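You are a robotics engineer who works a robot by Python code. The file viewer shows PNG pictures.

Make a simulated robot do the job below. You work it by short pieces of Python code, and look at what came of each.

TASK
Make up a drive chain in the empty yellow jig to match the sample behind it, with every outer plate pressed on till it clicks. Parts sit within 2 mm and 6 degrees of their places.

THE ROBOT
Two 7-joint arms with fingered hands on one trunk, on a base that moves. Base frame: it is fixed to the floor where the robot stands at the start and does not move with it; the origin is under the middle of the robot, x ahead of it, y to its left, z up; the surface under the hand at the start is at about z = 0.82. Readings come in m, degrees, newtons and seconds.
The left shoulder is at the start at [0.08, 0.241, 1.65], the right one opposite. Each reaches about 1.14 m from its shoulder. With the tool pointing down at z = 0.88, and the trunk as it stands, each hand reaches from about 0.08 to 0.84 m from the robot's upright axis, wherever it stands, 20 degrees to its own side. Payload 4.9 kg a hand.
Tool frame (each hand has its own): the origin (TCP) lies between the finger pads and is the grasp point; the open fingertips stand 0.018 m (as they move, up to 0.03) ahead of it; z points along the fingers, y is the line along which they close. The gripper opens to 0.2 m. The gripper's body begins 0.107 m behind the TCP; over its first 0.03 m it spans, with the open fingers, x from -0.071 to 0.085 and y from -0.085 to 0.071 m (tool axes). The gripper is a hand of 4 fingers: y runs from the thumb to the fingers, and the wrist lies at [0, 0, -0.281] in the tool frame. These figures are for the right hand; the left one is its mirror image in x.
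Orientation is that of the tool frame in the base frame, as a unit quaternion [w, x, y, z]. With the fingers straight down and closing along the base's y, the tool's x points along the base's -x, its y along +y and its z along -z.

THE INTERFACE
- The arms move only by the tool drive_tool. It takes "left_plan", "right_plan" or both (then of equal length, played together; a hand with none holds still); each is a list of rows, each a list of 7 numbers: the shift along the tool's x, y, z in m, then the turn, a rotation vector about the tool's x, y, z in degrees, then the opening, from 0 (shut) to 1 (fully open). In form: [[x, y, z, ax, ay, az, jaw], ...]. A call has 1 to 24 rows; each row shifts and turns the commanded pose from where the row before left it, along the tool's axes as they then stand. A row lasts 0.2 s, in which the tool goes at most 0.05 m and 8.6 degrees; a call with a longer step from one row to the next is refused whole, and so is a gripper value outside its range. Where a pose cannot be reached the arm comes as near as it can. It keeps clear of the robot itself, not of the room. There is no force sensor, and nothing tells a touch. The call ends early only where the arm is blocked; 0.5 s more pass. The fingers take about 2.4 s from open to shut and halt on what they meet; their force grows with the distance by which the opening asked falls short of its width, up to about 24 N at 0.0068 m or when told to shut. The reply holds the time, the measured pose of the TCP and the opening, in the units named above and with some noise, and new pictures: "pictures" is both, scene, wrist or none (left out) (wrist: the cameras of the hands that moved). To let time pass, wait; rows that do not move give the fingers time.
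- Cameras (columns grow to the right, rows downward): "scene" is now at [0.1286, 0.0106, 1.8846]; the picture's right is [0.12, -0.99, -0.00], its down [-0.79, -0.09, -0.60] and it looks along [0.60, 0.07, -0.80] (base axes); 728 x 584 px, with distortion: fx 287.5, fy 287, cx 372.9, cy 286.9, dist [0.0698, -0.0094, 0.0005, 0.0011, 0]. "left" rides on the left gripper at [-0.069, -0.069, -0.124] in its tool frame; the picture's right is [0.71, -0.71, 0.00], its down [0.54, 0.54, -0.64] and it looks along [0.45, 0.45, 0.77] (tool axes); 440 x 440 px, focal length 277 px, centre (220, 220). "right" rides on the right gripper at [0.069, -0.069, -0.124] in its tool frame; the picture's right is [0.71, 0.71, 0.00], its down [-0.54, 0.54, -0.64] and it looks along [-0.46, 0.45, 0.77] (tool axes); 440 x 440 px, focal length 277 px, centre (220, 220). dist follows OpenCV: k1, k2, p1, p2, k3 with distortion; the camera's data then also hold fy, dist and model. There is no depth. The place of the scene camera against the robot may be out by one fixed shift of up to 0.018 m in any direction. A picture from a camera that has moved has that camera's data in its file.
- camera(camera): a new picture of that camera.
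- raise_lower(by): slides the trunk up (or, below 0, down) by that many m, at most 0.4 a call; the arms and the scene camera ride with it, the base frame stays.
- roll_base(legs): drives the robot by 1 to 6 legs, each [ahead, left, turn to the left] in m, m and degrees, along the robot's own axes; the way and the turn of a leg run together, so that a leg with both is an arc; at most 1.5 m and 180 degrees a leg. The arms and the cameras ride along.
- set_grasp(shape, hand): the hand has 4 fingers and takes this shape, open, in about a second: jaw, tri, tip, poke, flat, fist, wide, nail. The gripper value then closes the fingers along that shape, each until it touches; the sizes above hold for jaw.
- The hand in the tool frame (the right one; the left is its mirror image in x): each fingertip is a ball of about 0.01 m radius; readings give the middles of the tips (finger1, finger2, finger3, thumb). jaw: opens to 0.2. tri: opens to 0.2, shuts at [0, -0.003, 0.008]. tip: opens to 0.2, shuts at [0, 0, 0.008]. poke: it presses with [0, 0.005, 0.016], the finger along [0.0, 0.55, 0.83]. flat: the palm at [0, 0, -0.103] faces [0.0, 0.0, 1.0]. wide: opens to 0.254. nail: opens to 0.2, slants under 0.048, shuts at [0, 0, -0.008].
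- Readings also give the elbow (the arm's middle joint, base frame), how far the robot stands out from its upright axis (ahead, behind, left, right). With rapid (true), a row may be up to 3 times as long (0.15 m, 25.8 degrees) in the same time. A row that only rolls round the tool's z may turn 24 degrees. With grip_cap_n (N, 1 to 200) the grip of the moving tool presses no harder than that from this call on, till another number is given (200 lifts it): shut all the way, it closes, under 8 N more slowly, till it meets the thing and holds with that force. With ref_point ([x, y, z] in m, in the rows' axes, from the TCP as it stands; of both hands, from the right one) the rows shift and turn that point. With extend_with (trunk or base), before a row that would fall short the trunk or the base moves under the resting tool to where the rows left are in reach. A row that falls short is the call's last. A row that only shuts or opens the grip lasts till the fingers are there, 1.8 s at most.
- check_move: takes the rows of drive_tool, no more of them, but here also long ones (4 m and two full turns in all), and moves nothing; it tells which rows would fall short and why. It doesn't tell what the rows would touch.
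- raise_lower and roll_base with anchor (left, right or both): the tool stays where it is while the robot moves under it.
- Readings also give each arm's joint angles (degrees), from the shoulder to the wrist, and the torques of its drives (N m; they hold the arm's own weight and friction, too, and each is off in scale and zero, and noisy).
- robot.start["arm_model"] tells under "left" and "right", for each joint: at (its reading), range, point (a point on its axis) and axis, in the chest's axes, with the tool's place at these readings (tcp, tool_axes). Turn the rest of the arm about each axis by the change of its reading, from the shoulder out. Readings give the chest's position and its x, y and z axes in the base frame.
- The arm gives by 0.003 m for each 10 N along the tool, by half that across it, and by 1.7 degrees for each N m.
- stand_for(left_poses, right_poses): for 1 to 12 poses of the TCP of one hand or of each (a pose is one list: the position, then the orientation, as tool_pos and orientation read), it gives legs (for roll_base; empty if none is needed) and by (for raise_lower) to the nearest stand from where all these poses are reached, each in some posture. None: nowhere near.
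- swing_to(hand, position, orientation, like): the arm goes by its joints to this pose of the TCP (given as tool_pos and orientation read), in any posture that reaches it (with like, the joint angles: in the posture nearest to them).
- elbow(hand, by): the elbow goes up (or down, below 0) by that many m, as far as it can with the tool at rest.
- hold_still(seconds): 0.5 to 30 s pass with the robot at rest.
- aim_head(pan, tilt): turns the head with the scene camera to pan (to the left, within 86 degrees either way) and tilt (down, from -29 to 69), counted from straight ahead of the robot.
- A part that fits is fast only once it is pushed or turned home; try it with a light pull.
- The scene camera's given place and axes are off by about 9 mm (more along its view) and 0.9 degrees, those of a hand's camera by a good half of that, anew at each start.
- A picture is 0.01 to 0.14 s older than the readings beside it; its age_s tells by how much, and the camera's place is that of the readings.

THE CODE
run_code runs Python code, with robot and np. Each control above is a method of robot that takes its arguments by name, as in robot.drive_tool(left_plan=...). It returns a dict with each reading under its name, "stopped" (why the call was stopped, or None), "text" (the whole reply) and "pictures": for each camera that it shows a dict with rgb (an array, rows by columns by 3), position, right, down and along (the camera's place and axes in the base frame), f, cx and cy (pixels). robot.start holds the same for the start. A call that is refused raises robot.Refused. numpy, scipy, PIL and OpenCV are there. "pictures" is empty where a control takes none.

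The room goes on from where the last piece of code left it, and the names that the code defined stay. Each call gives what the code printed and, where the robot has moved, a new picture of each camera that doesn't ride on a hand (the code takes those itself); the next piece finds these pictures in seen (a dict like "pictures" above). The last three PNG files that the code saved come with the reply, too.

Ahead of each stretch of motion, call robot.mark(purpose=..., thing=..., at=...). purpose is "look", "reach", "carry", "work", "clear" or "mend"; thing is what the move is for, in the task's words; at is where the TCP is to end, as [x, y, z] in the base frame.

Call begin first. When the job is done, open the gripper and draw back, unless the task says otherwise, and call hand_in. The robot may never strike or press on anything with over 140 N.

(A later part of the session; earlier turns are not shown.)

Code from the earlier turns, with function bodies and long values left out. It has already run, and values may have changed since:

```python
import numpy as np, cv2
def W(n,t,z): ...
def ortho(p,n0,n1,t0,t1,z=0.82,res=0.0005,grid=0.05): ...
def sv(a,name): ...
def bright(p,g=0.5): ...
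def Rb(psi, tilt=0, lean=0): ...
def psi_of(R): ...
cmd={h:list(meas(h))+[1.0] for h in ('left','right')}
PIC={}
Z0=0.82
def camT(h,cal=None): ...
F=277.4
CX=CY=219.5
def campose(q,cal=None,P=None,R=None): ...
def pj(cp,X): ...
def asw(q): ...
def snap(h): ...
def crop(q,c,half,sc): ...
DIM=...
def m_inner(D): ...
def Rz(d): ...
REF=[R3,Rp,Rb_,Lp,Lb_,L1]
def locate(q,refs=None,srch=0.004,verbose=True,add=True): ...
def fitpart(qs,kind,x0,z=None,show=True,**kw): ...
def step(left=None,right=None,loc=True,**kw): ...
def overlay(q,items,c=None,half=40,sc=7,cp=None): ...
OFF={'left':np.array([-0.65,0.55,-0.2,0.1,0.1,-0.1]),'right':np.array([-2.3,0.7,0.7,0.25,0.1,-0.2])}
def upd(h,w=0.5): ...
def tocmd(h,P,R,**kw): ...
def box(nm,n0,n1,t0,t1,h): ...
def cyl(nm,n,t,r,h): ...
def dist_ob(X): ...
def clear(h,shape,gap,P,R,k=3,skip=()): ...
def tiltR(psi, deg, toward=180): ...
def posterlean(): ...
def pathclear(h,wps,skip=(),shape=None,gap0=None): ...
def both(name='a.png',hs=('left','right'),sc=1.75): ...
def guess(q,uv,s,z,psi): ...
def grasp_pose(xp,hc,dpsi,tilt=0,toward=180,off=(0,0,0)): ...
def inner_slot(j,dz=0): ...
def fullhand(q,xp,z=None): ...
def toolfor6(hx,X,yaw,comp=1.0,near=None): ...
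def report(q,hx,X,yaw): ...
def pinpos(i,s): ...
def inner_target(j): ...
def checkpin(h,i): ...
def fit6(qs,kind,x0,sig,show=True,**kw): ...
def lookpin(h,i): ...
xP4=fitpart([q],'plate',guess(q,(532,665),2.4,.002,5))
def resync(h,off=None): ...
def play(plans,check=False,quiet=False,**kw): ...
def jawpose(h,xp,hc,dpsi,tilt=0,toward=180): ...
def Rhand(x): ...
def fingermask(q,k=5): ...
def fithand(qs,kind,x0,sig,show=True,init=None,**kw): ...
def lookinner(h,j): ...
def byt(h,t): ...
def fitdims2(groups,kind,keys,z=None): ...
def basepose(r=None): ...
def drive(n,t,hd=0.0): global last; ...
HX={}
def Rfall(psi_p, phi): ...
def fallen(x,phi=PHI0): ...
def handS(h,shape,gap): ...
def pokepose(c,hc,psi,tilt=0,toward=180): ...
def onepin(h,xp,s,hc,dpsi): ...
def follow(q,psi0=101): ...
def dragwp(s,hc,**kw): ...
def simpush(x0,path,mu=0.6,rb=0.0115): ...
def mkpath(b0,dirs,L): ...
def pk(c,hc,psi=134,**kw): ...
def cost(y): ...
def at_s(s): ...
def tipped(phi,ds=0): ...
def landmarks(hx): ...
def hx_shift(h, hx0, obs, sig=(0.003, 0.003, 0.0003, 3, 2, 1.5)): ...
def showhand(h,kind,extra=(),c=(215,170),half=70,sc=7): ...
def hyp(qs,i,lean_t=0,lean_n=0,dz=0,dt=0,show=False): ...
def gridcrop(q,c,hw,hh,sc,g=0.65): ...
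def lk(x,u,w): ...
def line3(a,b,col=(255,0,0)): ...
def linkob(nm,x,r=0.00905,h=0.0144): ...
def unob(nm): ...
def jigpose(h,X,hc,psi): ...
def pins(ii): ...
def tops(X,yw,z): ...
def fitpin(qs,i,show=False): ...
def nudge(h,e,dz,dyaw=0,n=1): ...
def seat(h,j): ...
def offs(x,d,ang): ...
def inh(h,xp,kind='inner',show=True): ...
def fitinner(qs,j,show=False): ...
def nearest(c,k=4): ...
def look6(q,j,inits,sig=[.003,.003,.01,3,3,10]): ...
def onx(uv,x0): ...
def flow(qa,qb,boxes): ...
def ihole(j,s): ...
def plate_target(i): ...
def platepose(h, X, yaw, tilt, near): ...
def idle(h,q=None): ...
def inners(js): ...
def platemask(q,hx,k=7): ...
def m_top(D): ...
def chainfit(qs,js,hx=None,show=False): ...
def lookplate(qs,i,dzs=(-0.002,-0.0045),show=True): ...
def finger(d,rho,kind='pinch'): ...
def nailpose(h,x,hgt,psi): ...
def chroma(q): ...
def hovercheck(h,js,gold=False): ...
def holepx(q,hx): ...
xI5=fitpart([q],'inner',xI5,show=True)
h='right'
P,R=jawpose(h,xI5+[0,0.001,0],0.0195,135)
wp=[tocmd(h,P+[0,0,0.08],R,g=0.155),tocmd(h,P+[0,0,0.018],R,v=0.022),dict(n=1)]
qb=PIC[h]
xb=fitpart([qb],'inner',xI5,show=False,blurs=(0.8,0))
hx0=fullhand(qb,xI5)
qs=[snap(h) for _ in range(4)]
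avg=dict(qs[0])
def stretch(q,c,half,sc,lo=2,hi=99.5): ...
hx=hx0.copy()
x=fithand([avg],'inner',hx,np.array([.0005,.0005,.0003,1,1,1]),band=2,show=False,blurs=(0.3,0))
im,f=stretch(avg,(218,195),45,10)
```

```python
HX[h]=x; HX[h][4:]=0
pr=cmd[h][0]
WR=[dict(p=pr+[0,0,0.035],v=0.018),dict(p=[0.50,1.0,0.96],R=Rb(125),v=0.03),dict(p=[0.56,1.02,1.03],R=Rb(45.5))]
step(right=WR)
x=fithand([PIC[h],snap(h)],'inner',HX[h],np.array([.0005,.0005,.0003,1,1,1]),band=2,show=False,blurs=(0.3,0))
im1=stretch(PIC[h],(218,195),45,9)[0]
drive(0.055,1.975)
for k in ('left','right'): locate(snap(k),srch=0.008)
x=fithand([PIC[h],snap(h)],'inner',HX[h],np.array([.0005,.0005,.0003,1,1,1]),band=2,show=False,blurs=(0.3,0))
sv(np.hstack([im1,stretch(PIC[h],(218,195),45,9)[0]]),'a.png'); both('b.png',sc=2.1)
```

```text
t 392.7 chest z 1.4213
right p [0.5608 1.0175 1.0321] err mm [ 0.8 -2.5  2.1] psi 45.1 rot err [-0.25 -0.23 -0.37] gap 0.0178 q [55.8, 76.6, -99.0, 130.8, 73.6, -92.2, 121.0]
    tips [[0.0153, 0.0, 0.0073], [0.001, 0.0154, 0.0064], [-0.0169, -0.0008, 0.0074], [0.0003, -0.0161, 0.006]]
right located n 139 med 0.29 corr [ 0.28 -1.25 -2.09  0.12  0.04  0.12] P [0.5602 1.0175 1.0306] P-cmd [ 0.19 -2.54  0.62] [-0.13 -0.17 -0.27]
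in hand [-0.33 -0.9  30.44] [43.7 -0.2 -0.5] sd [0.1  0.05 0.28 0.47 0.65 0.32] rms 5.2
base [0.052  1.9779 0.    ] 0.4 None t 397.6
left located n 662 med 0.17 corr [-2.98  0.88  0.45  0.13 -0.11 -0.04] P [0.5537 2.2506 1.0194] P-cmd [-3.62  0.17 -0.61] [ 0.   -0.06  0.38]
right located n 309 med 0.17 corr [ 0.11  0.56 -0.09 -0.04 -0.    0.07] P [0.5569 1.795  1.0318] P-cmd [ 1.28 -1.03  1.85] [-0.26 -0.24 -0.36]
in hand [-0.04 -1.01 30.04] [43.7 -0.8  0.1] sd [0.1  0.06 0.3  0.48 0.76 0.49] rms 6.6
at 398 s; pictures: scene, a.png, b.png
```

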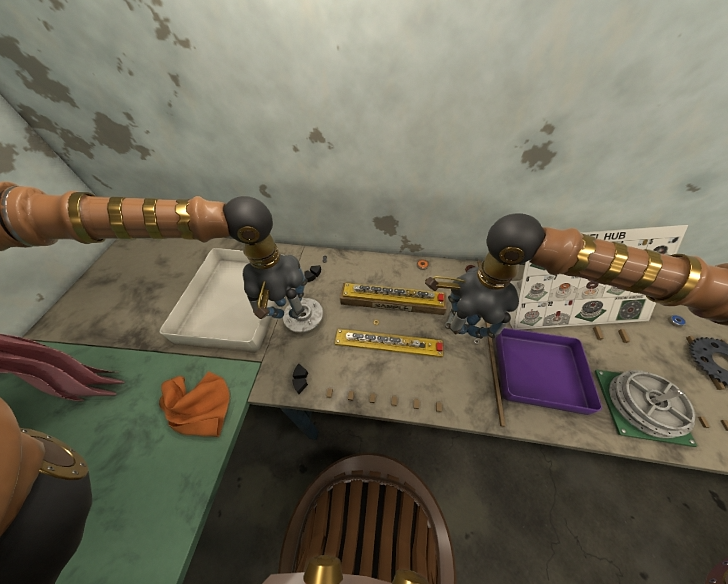

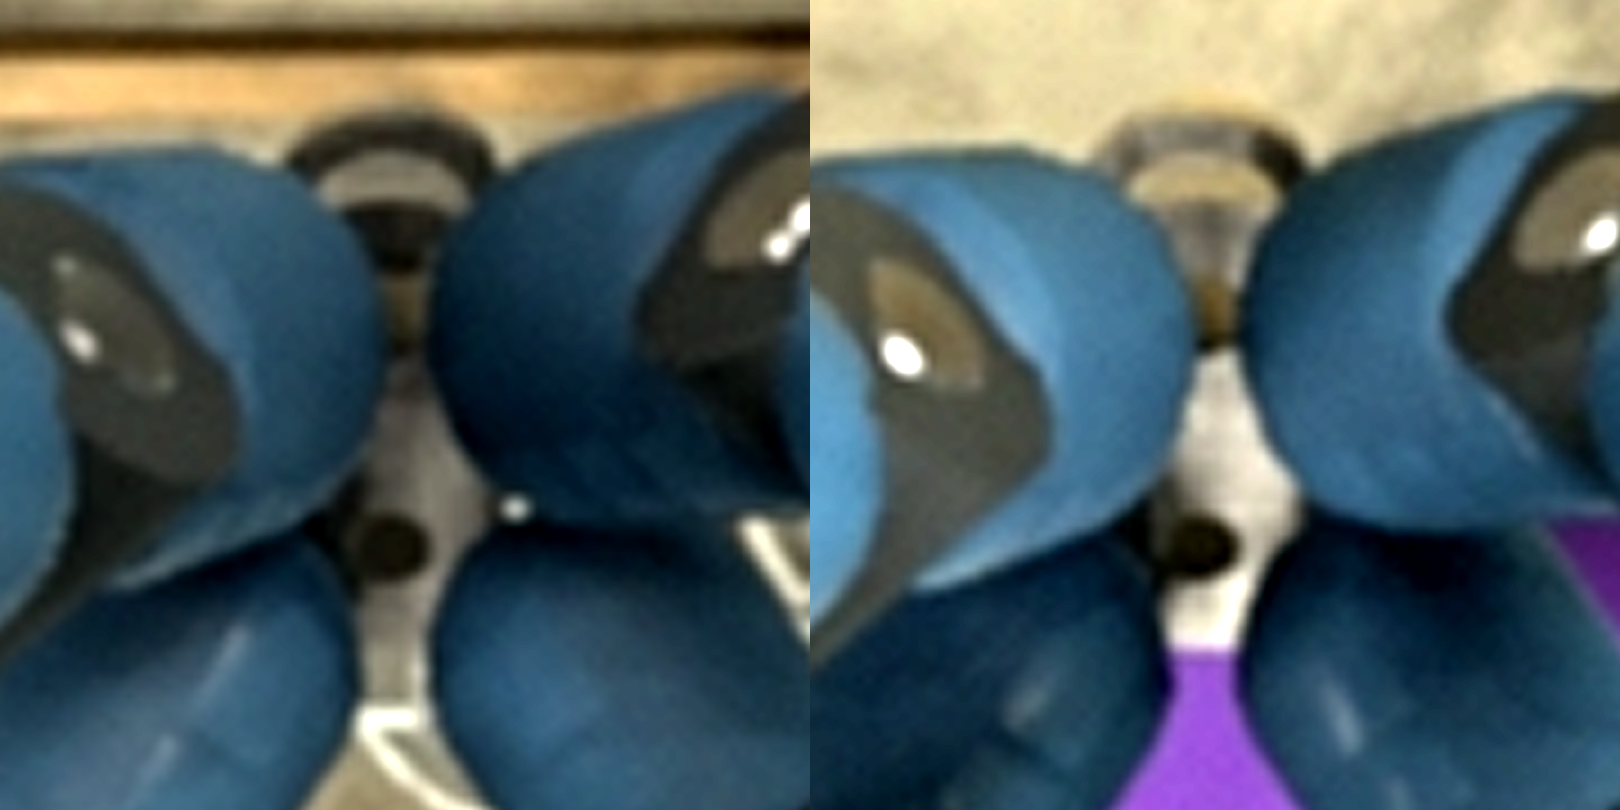

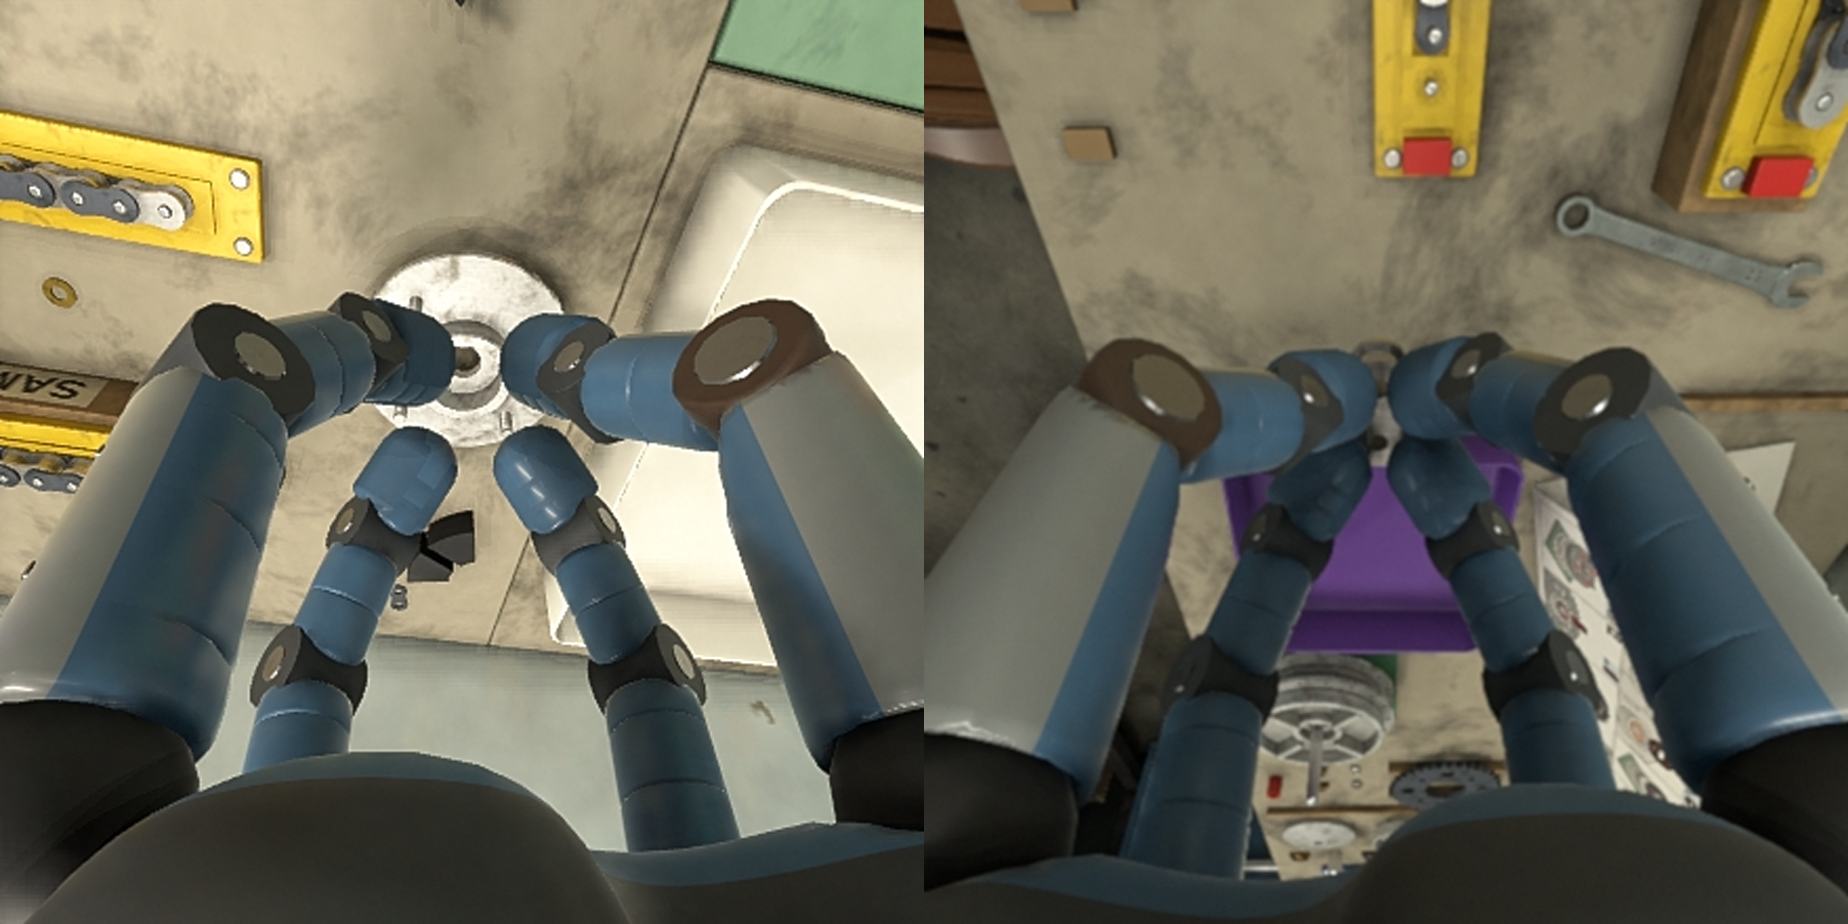

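```python
HX[h]=np.array([-0.00015,-0.00095,0.0302,43.8,0,0])
X,yaw=inner_target(0); print(X,yaw,(X-inner_slot(0))*1e3)
P,R=toolfor6(HX[h],X,yaw,comp=0.0,near=cmd[h][1])
OFF['right']=np.array([-0.3,-2.0,0.0,-0.35,-0.1,-0.3]); OFF['left']=np.array([-1.5,1.5,-1.5,0.1,0.2,0.3])
WR=[tocmd(h,P+[0,-0.01,0.08],R),tocmd(h,P+[0,0,0.045],R,v=0.02),tocmd(h,P+[0,0,0.0255],R,v=0.01),dict(n=1)]
WL=[dict(p=[0.74,2.25,0.99],g=0.11),tocmd('left',[0.86,2.252,0.92],Rb(55),v=0.035),dict(n=1)]
pathclear('left',WL); pathclear('right',WR,gap0=0.012)
qLa=PIC['left']
robot.mark(purpose='carry',thing='inner link',at=list(W(*P)))
step(WL,WR)
qs=[PIC[h]]+[locate(snap(h),add=False,verbose=False)]
x=fithand(qs,'inner',HX[h],np.array([.0005,.0005,.0002,1,0.5,0.5]),band=2,show=False,blurs=(0.3,0))
e=report(qs[0],x,X,yaw); p0_=fitpin(qs,0); chainfit(qs,[1])
showhand(h,'inner',extra=pins([0]),c=(218,165),half=70,sc=7)
sv(cv2.resize(bright(PIC['left'],0.8)['rgb'],None,fx=2.2,fy=2.2,interpolation=cv2.INTER_CUBIC),'b.png')
```

```text
pin distance 18.89
[0.5807 1.865  0.8306] 90.72289017723088 [-0.0291 -0.0841  0.    ]
left path clearance (38.1, 'wall', 'row', 8, 'of', 10) low 82.2
right path clearance (14.6, 'chain', 'row', 6, 'of', 8) low 48.6
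t 400.1 chest z 1.4202
left p [0.8594 2.2501 0.9196] err mm [-2.1 -0.4 -1.9] psi 55.1 rot err [-0.14  0.11  0.44] gap 0.0208 q [36.2, 78.9, -103.3, 69.5, 83.9, -73.4, 0.3]
    tips [[-0.021, 0.0006, 0.0078], [0.0002, 0.0213, 0.008], [0.0199, -0.0004, 0.0082], [-0.0005, -0.0192, 0.0088]]
right p [0.5835 1.8616 0.8876] err mm [ 1.7 -4.9  1.3] psi 46.9 rot err [-0.19 -0.27 -0.37] gap 0.0178 q [46.1, 66.8, -109.3, 116.5, 60.3, -84.2, 119.5]
    tips [[0.0153, 0.0, 0.0073], [0.001, 0.0154, 0.0064], [-0.0169, -0.0008, 0.0074], [0.0003, -0.0161, 0.006]]
left located n 46 med 0.77 corr [-0.62  1.85  1.08  0.02  0.01  0.08] P [0.8593 2.2524 0.9209] P-cmd [-2.18  1.92 -0.57] [-0.12  0.12  0.52]
right located n 345 med 0.25 corr [ 0.5   0.96 -0.42  0.06 -0.04 -0.12] P [0.5837 1.8638 0.8875] P-cmd [ 1.82 -2.57  1.19] [-0.15 -0.29 -0.53]
in hand [-0.17 -0.93 30.15] [43.6 -0.2  0.2] sd [0.1  0.06 0.22 0.49 0.46 0.35] rms 8.6
part-target mm [ 2.22 -0.49 26.74] yaw err -0.43 lean n,t [-0.4  0. ]
pin [ 0.5808  1.8836 92.3684] sd [0.07 0.07 0.42] rms 11.6
0 [ 0.23 -0.51]
1 vs stored [-0.28 -1.58  1.24] vs slot [-0.19 -1.23] 88.4 sd [0.1  0.15 0.48] rms 10.5
at 400 s; pictures: scene, a.png, b.png
```

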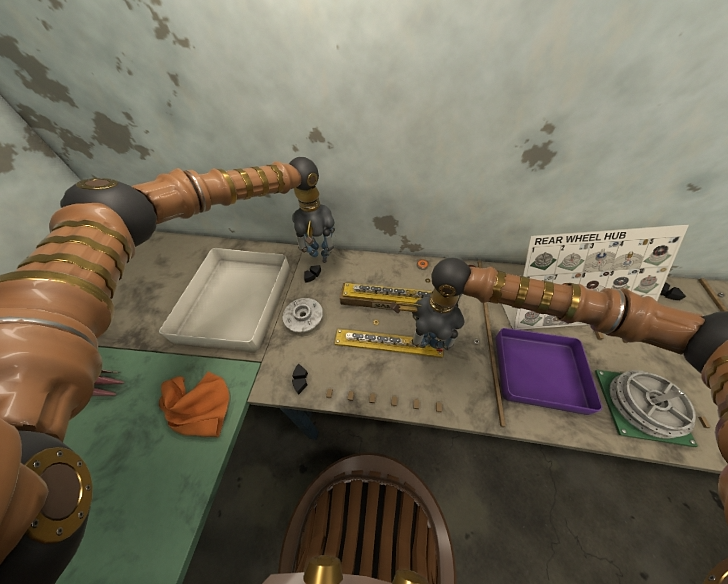

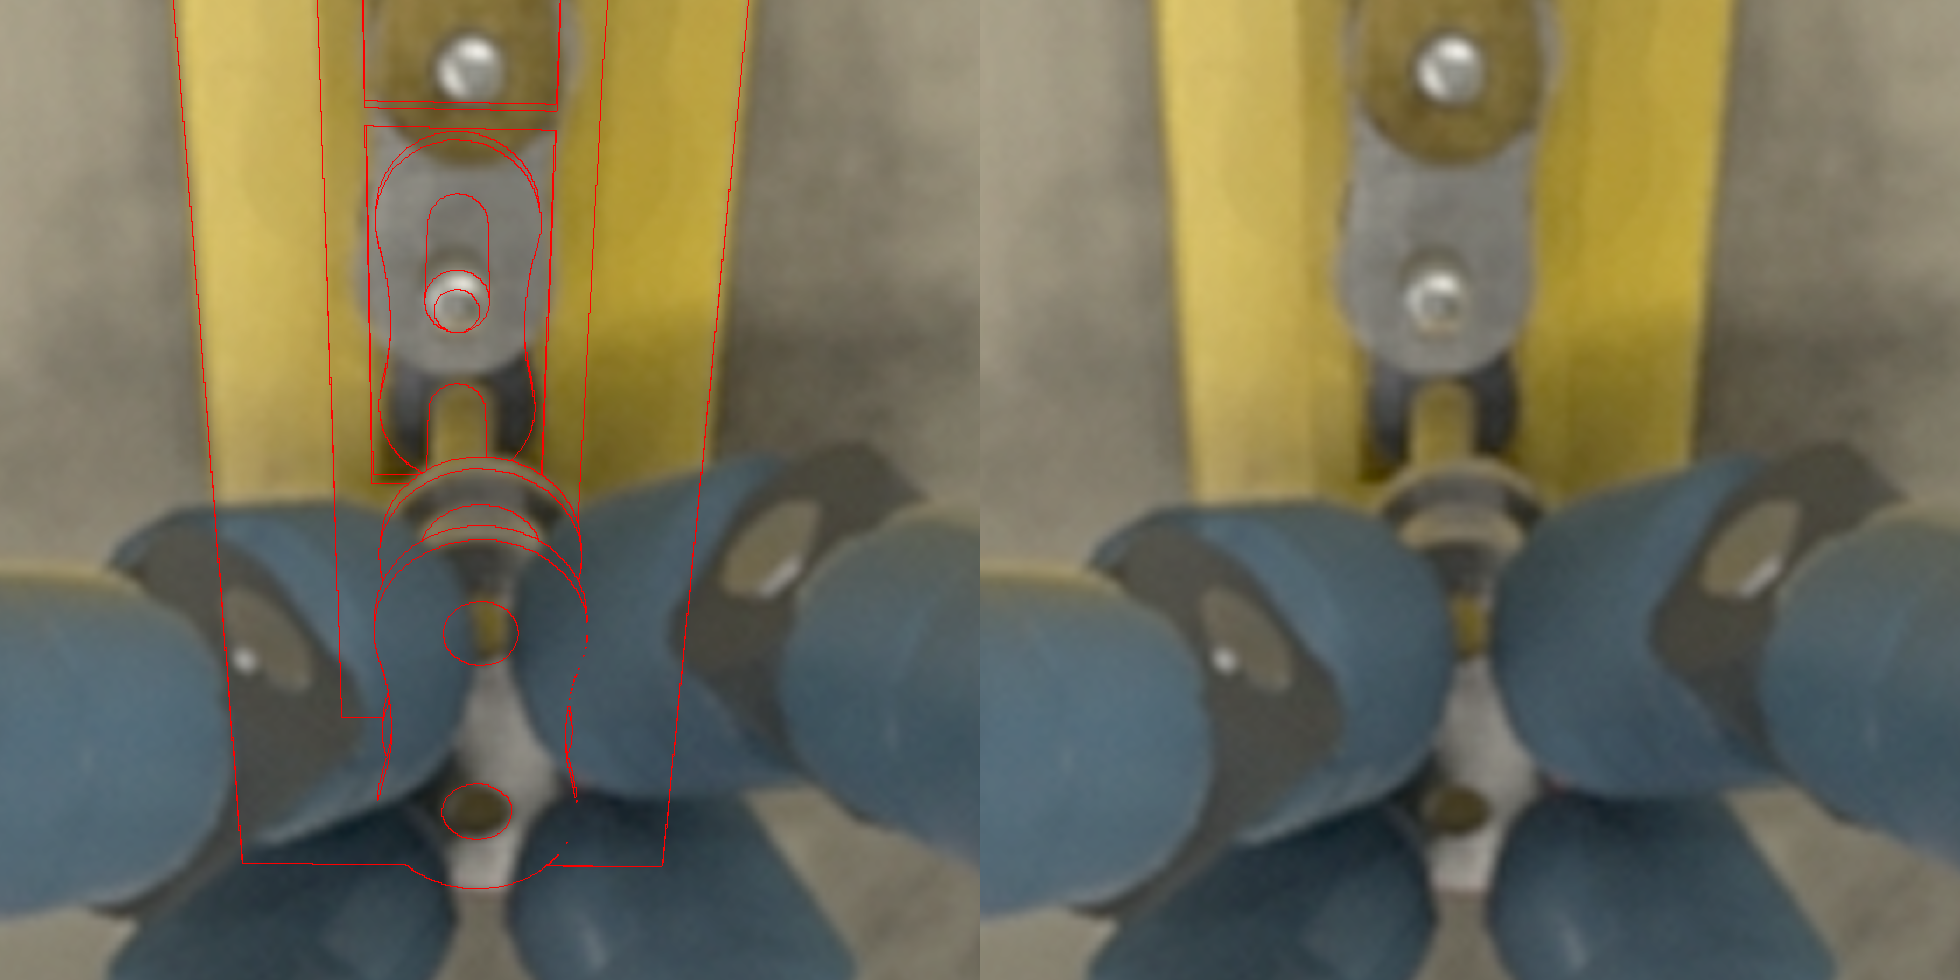

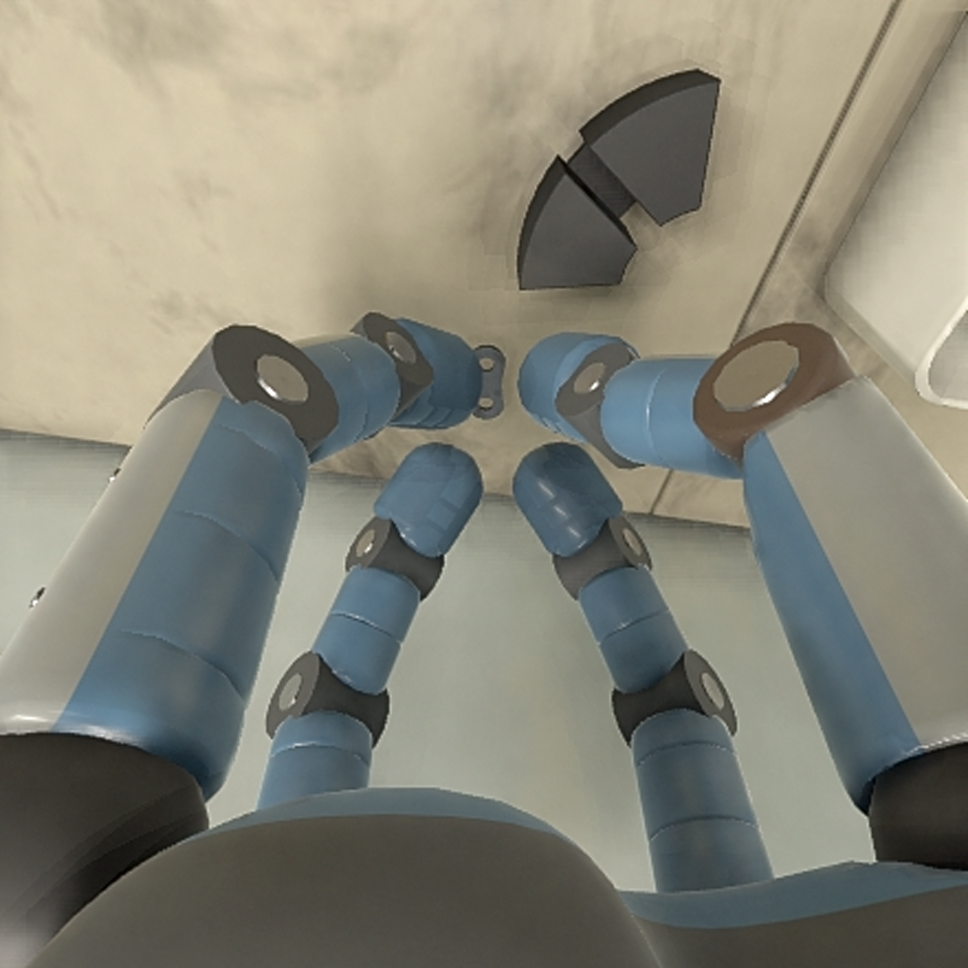

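```python
HX[h]=x; X=X+[0.0002,0.0001,0]; yaw=91.0; e=report(qs[0],x,X,yaw)
step(right=nudge(h,e,0.0225-e[2],dyaw=-0.7,n=2))
qs=[PIC[h]]+[locate(snap(h),add=False,verbose=False)]
x=fithand(qs,'inner',HX[h],np.array([.0005,.0005,.0002,1,0.5,0.5]),band=2,show=False,blurs=(0.3,0))
e=report(qs[0],x,X,yaw)
showhand(h,'inner',extra=pins([0]),c=(218,165),half=55,sc=9)
```

```text
part-target mm [ 2.02 -0.59 26.74] yaw err -0.71 lean n,t [-0.4  0. ]
t 401.0 chest z 1.4202
right p [0.5832 1.8634 0.8853] err mm [ 3.4 -3.6  3.2] psi 47.7 rot err [-0.27 -0.03 -0.26] gap 0.0178 q [46.1, 66.7, -109.7, 116.4, 60.1, -83.9, 118.7]
    tips [[0.0153, 0.0, 0.0073], [0.001, 0.0154, 0.0064], [-0.0169, -0.0008, 0.0074], [0.0003, -0.0161, 0.006]]
right located n 449 med 0.23 corr [-0.38 -0.17 -0.93  0.09 -0.02 -0.07] P [0.5824 1.864  0.8837] P-cmd [ 2.62 -3.03  1.62] [-0.12 -0.11 -0.39]
in hand [-0.08 -0.88 30.13] [43.5 -0.2  0.2] sd [0.11 0.06 0.22 0.52 0.47 0.36] rms 8.8
part-target mm [ 0.78 -0.41 22.96] yaw err -0.02 lean n,t [-0.3 -0. ]
at 401 s; pictures: scene, a.png
```

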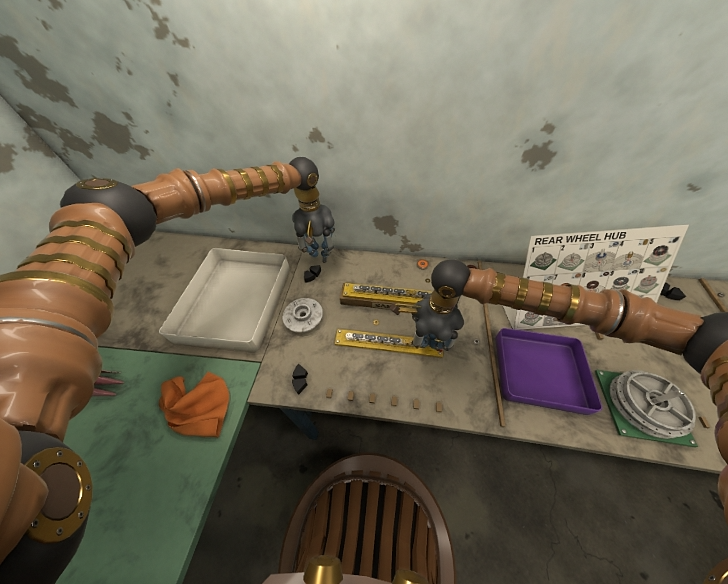

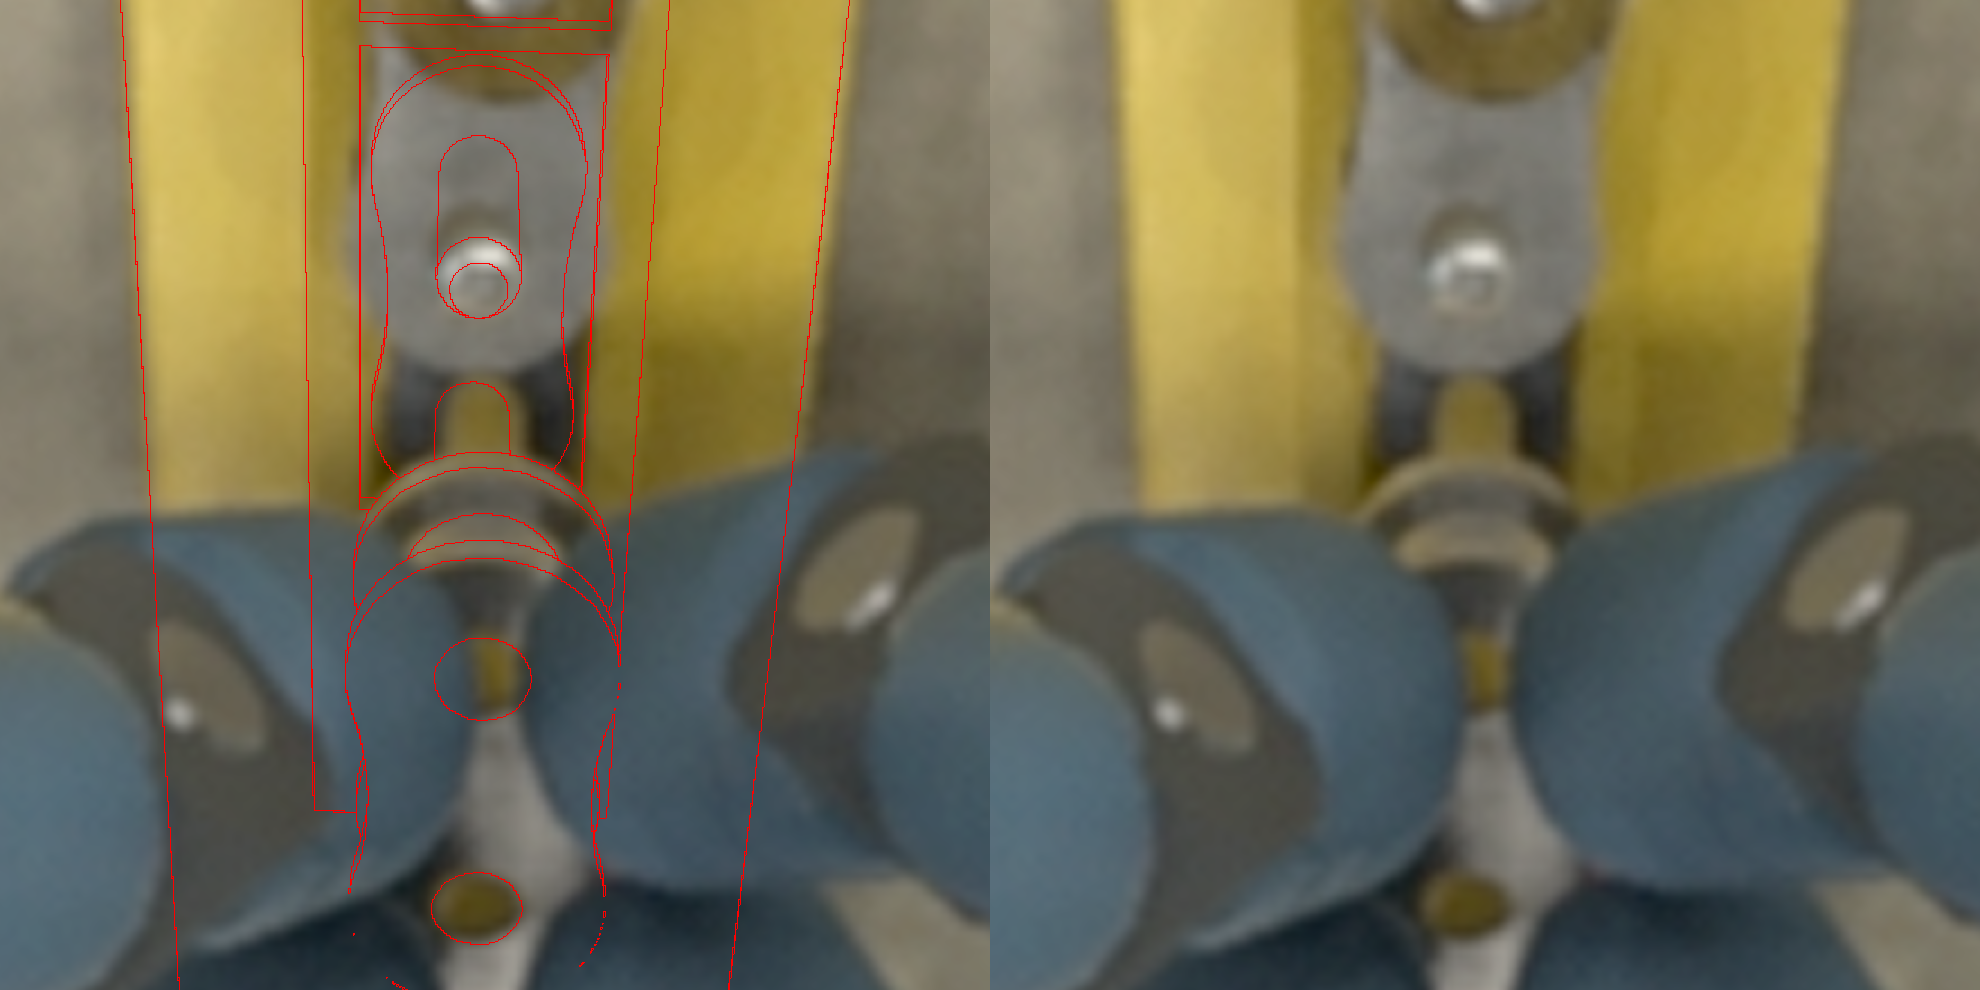

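```python
X=X+[0.0002,0,0]; yaw=89.3
c=cmd[h][0]
step(right=[dict(p=c+[-0.0006,0.0004,-0.001],R=Rz(-1.7)@cmd[h][1],n=1),dict(p=c+[-0.0006,0.0004,-0.0105],n=4),dict(n=1)])
x=fithand([PIC[h]],'inner',HX[h],np.array([.0007,.0007,.0007,1.5,2,2]),band=2,show=False,blurs=(0.3,0))
e=report(PIC[h],x,X,yaw)
showhand(h,'inner',extra=pins([0]),c=(218,165),half=55,sc=9)
```

```text
t 402.2 chest z 1.4211
right p [0.5815 1.8637 0.8745] err mm [ 2.3 -3.7  2.9] psi 46.2 rot err [-0.27 -0.18 -0.06] gap 0.0178 q [46.0, 66.0, -110.7, 115.5, 59.2, -83.1, 120.0]
    tips [[0.0153, 0.0, 0.0073], [0.001, 0.0154, 0.0064], [-0.0169, -0.0008, 0.0074], [0.0003, -0.0161, 0.006]]
right located n 404 med 0.21 corr [ 0.12  0.62 -1.46  0.11  0.02 -0.03] P [0.5813 1.8648 0.8727] P-cmd [ 2.05 -2.65  1.1 ] [-0.18 -0.1  -0.17]
in hand [ 0.   -0.99 30.01] [43.1 -0.3 -0.2] sd [0.24 0.14 0.65 1.07 1.55 0.98] rms 9.4
part-target mm [-0.59  0.49 12.05] yaw err -0.10 lean n,t [-0.3 -0.3]
at 402 s; pictures: scene, a.png
```

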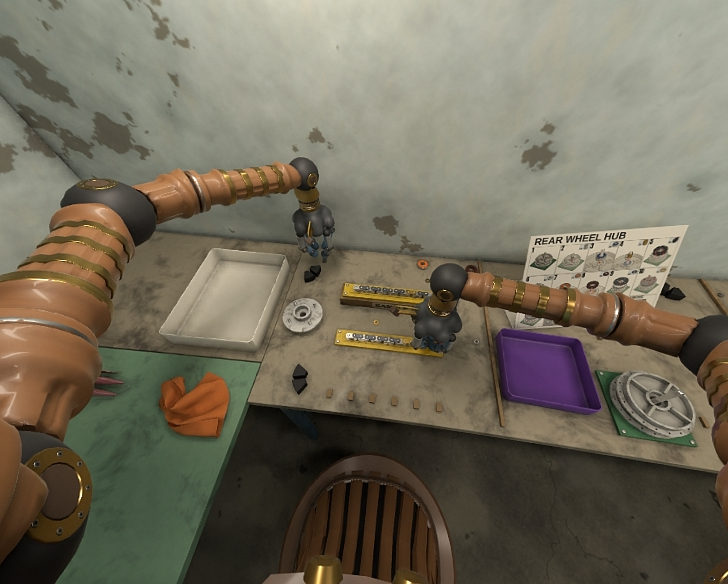

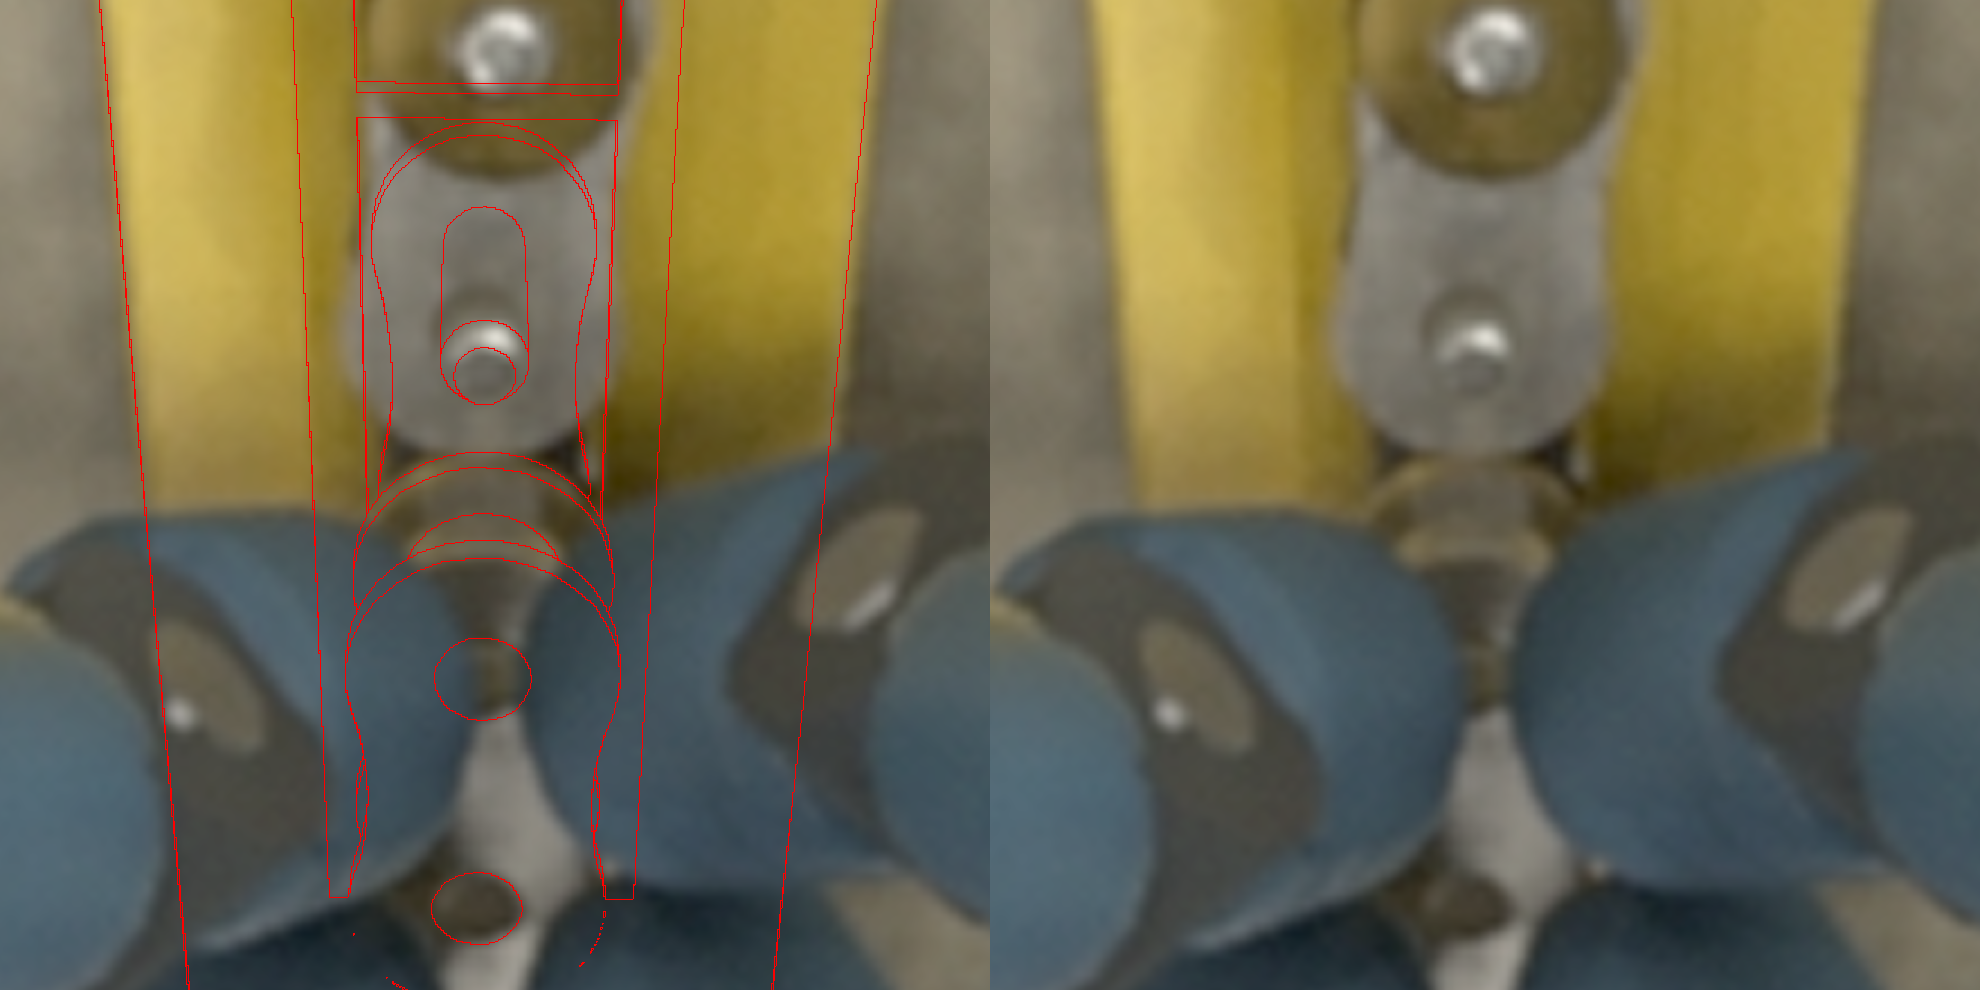

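```python
c=cmd[h][0]
step(right=[dict(p=c+[0.0002,-0.0003,-0.008],n=3),dict(n=1),dict(g=0.15,n=1),dict(n=1)])
seat(h,0)
```

```text
t 403.9 chest z 1.4211
right p [0.5811 1.8632 0.865 ] err mm [ 1.7 -3.9  1.4] psi 46.2 rot err [-0.19 -0.1  -0.06] gap 0.0305 q [46.0, 65.4, -111.2, 114.8, 58.5, -82.6, 119.7]
    tips [[0.0249, -0.0002, 0.0084], [-0.0009, 0.0247, 0.0081], [-0.0244, 0.0002, 0.0079], [0.0008, -0.0244, 0.0078]]
right located n 281 med 0.23 corr [ 0.54  1.54 -0.13  0.11  0.08 -0.01] P [0.5813 1.8652 0.8647] P-cmd [ 1.87 -1.92  1.12] [-0.11  0.02 -0.18]
inner [0.581  1.8646 0.8307] yaw, lean n,t [91.8  0.3  1. ] sd [0.18 0.21 0.22 0.43 0.64 0.55] rms 10.8
[ 0.1982 -0.4165  0.0553]
at 404 s; pictures: scene, a.png
```

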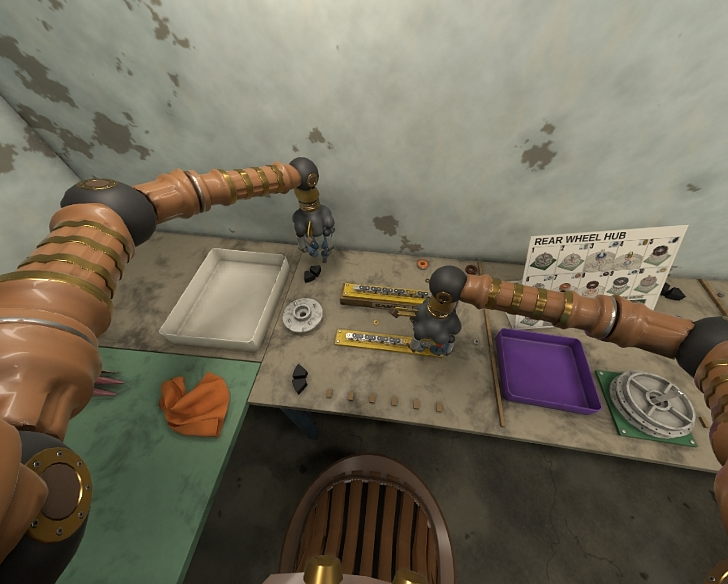

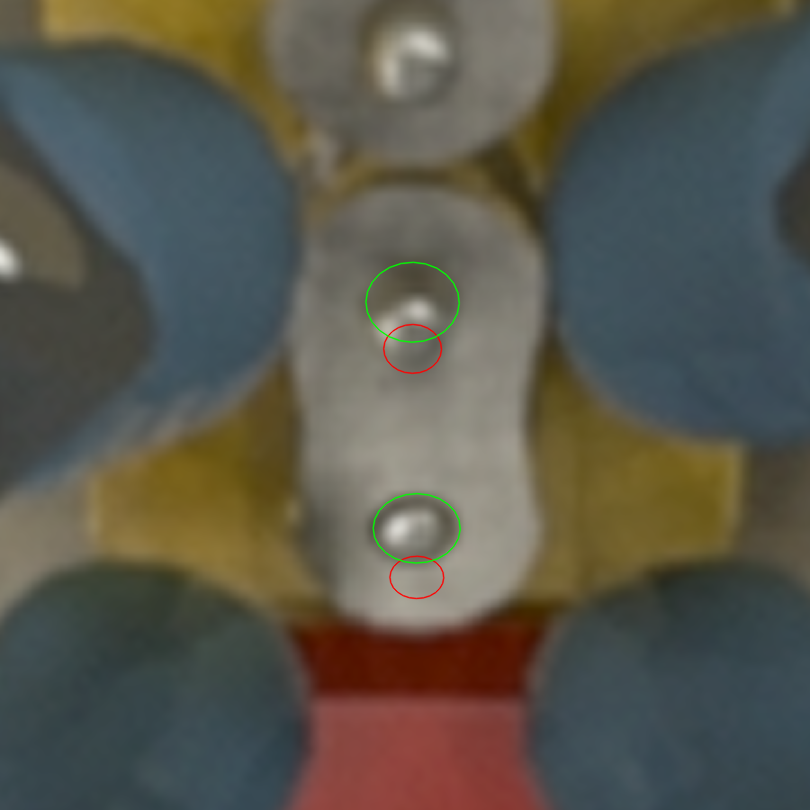

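```python
qs=[locate(snap('left'),add=False,verbose=False) for _ in range(3)]
xP4=fitpart(qs,'plate',xP4,show=False,blurs=(0.8,0))
def wallview(q,n,t0,t1,z0,z1,res=0.001):
    ts=np.arange(t1,t0,-res); zs=np.arange(z1,z0,-res); tt,zz=np.meshgrid(ts,zs); Pw=np.stack([np.full_like(tt,n),tt,zz],-1).reshape(-1,3)
    cp=campose(q); w=(Pw-cp[0])@cp[1]; uv=(w[:,:2]/w[:,2:]*F+[CX,CY]).astype(np.float32); uv[w[:,2]<0.02]=-50; uv=uv.reshape(tt.shape+(2,))
    im=cv2.remap(q['rgb'],uv[...,0],uv[...,1],cv2.INTER_LINEAR); return im
cand=[]
for i,v in enumerate(REF):
    im=wallview(v,0.965,1.6,2.6,0.82,1.10,0.005).astype(float); g=im.mean(-1)
    m=(g>90)&(abs(im[...,0]-im[...,1])<14)&(im[...,1]>=im[...,0])&(im[...,1]-im[...,2]>2)&(im[...,1]-im[...,2]<28)
    if m.sum()>250: cand.append((i,v['h'],int(m.sum()),campose(v)[0].round(2)))
for c in cand: print(c)
```

```text
plate [ 0.8994  2.257  10.1052] sd [0.03 0.03 0.2 ] rms 5.9
(0, 'right', 4225, array([0.51, 1.81, 1.21]))
(22, 'left', 339, array([0.79, 2.1 , 1.01]))
(23, 'right', 644, array([0.77, 1.82, 0.98]))
(25, 'right', 352, array([0.79, 1.82, 0.95]))
(27, 'right', 322, array([0.79, 1.82, 0.95]))
(42, 'left', 1229, array([0.85, 1.97, 1.04]))
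(43, 'right', 298, array([0.45, 1.82, 1.15]))
(44, 'left', 1224, array([0.85, 1.98, 1.04]))
(45, 'right', 264, array([0.44, 1.82, 1.15]))
(48, 'left', 397, array([0.82, 1.96, 0.96]))
(84, 'left', 1451, array([0.38, 2.27, 1.14]))
(89, 'left', 1005, array([0.49, 1.98, 1.1 ]))
(109, 'left', 1855, array([0.4 , 2.23, 1.14]))
(114, 'right', 902, array([0.49, 1.9 , 1.15]))
(139, 'right', 456, array([0.55, 1.97, 1.14]))
(186, 'right', 439, array([0.47, 1.77, 1.15]))
(190, 'left', 318, array([0.45, 1.13, 1.14]))
(210, 'left', 1713, array([0.46, 2.23, 1.14]))
(221, 'left', 1631, array([0.46, 2.23, 1.14]))
(223, 'left', 882, array([0.77, 2.23, 1.04]))
at 404 s; pictures: none, as the robot has not moved
```

```python
ims=[]
for i in (0,42,84,89,109,221,223,114):
    im=wallview(REF[i],0.965,1.6,2.7,0.80,1.10,0.0012); g=im.astype(float); m=g.mean(-1)>90; mu=np.median(g[m],0) if m.any() else 128
    im=np.clip((g-mu)*4+128,0,255).astype(np.uint8); cv2.putText(im,str(i),(5,20),0,0.7,(255,0,0),2); ims.append(im)
sv(np.vstack([np.hstack(ims[k:k+2]) for k in range(0,8,2)]),'a.png')
```

```text
at 404 s; pictures: a.png
```

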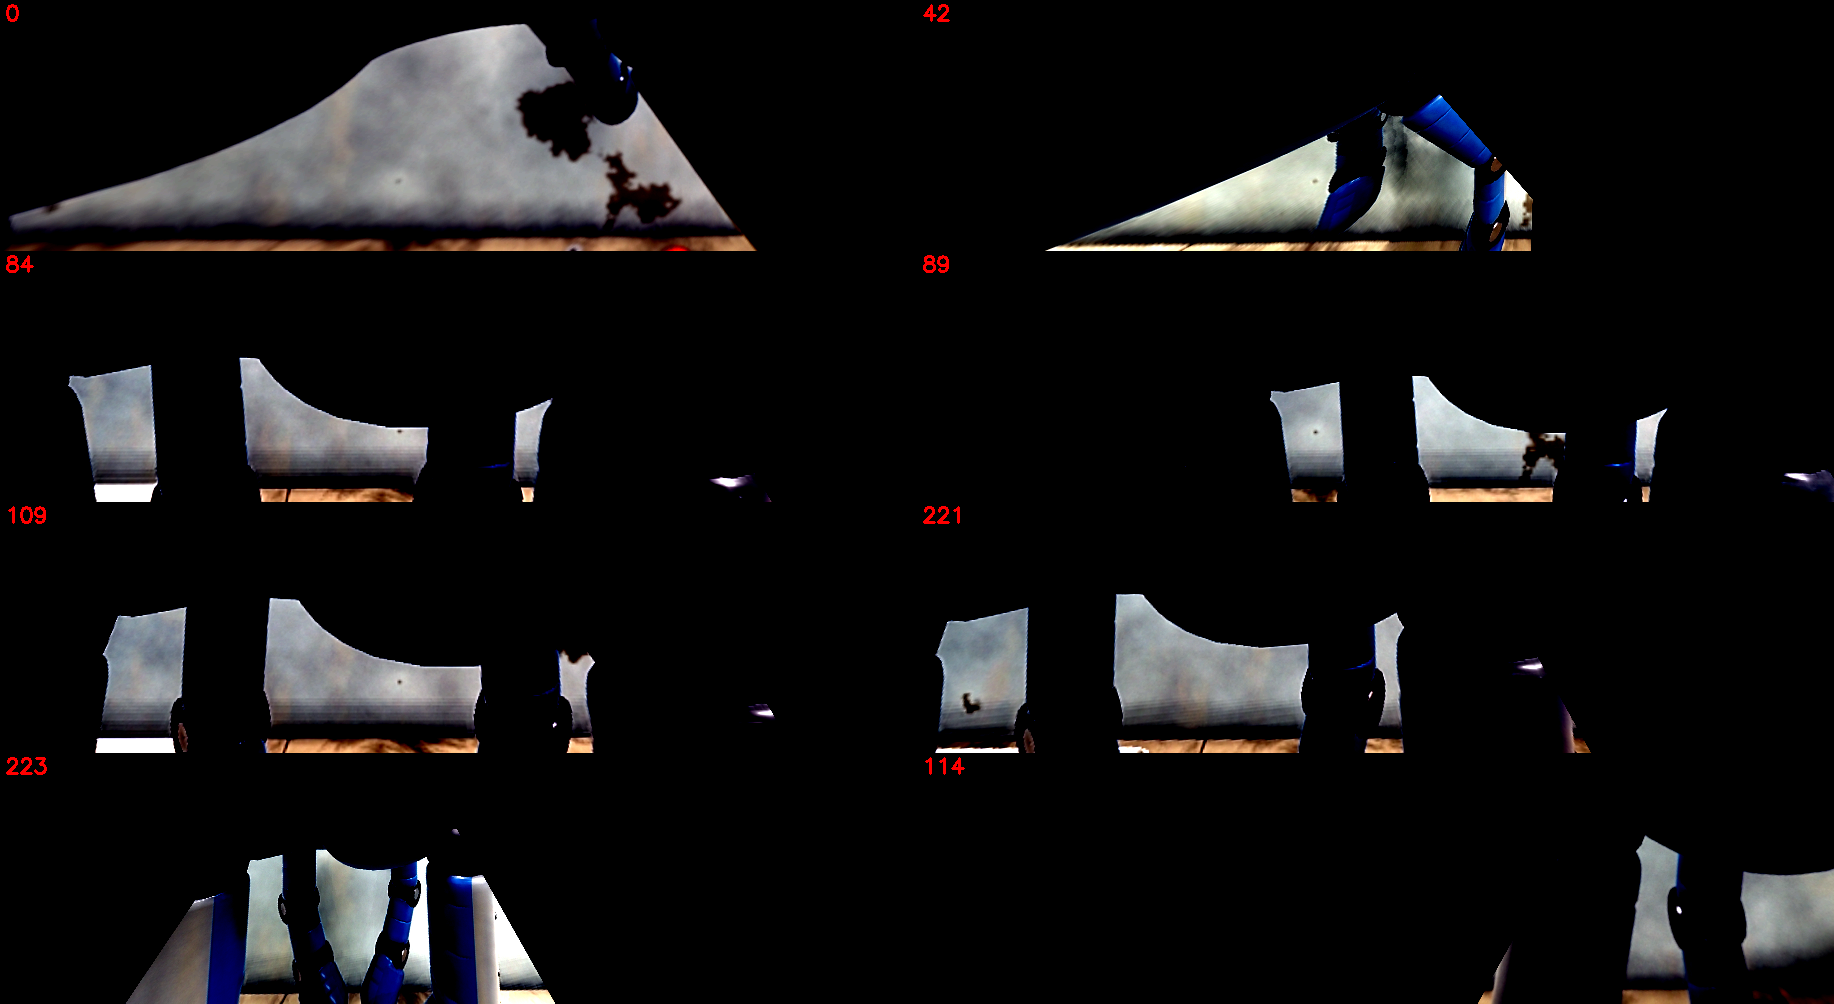

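```python
Pd=np.array([0.965,2.221,0.883]); rays=[]
for i in (0,42,44,84,89,109,22,24,26,46,47,48,173,175):
    q=REF[i]; cp=campose(q); uv=pj(cp,Pd)
    if not(8<uv[0]<432 and 8<uv[1]<432): continue
    u0,v0=np.round(uv).astype(int); g=q['rgb'][v0-5:v0+6,u0-5:u0+6].astype(float).mean(-1); gs=cv2.GaussianBlur(g,(0,0),0.6); d=np.median(g)-gs
    if np.median(g)<110 or g.std()>15 or d.max()<5: continue
    w=np.clip(d-0.4*d.max(),0,None); yy,xx=np.mgrid[-5:6,-5:6]; c=np.array([u0+(w*xx).sum()/w.sum(),v0+(w*yy).sum()/w.sum()])
    dr=cp[1]@np.array([(c[0]-CX)/F,(c[1]-CY)/F,1]); dr/=np.linalg.norm(dr); rays.append((cp[0],dr)); print(i,cp[0].round(3),(c-uv).round(2),round(d.max(),1))
A=sum((np.eye(3)-np.outer(d,d))/np.linalg.norm(Pd-c)**2 for c,d in rays); b=sum((np.eye(3)-np.outer(d,d))@c/np.linalg.norm(Pd-c)**2 for c,d in rays); Pw=np.linalg.solve(A,b); print(Pw,[round(np.linalg.norm(np.cross(Pw-c,d))*1e3,2) for c,d in rays])
# the palm's outline, seen by the other hand's camera in earlier pictures?
print([ (i,v['h'],campose(v)[0].round(2)) for i,v in enumerate(REF) if False])
```

```text
0 [0.507 1.812 1.211] [-1.98  2.24] 7.0
42 [0.855 1.974 1.042] [0.56 1.  ] 17.1
89 [0.488 1.982 1.095] [0.76 0.09] 33.8
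109 [0.401 2.226 1.142] [-0.    0.71] 29.8
[0.9646 2.2206 0.8848] [np.float64(5.63), np.float64(0.63), np.float64(1.69), np.float64(0.44)]
[]
at 404 s; pictures: none, as the robot has not moved
```

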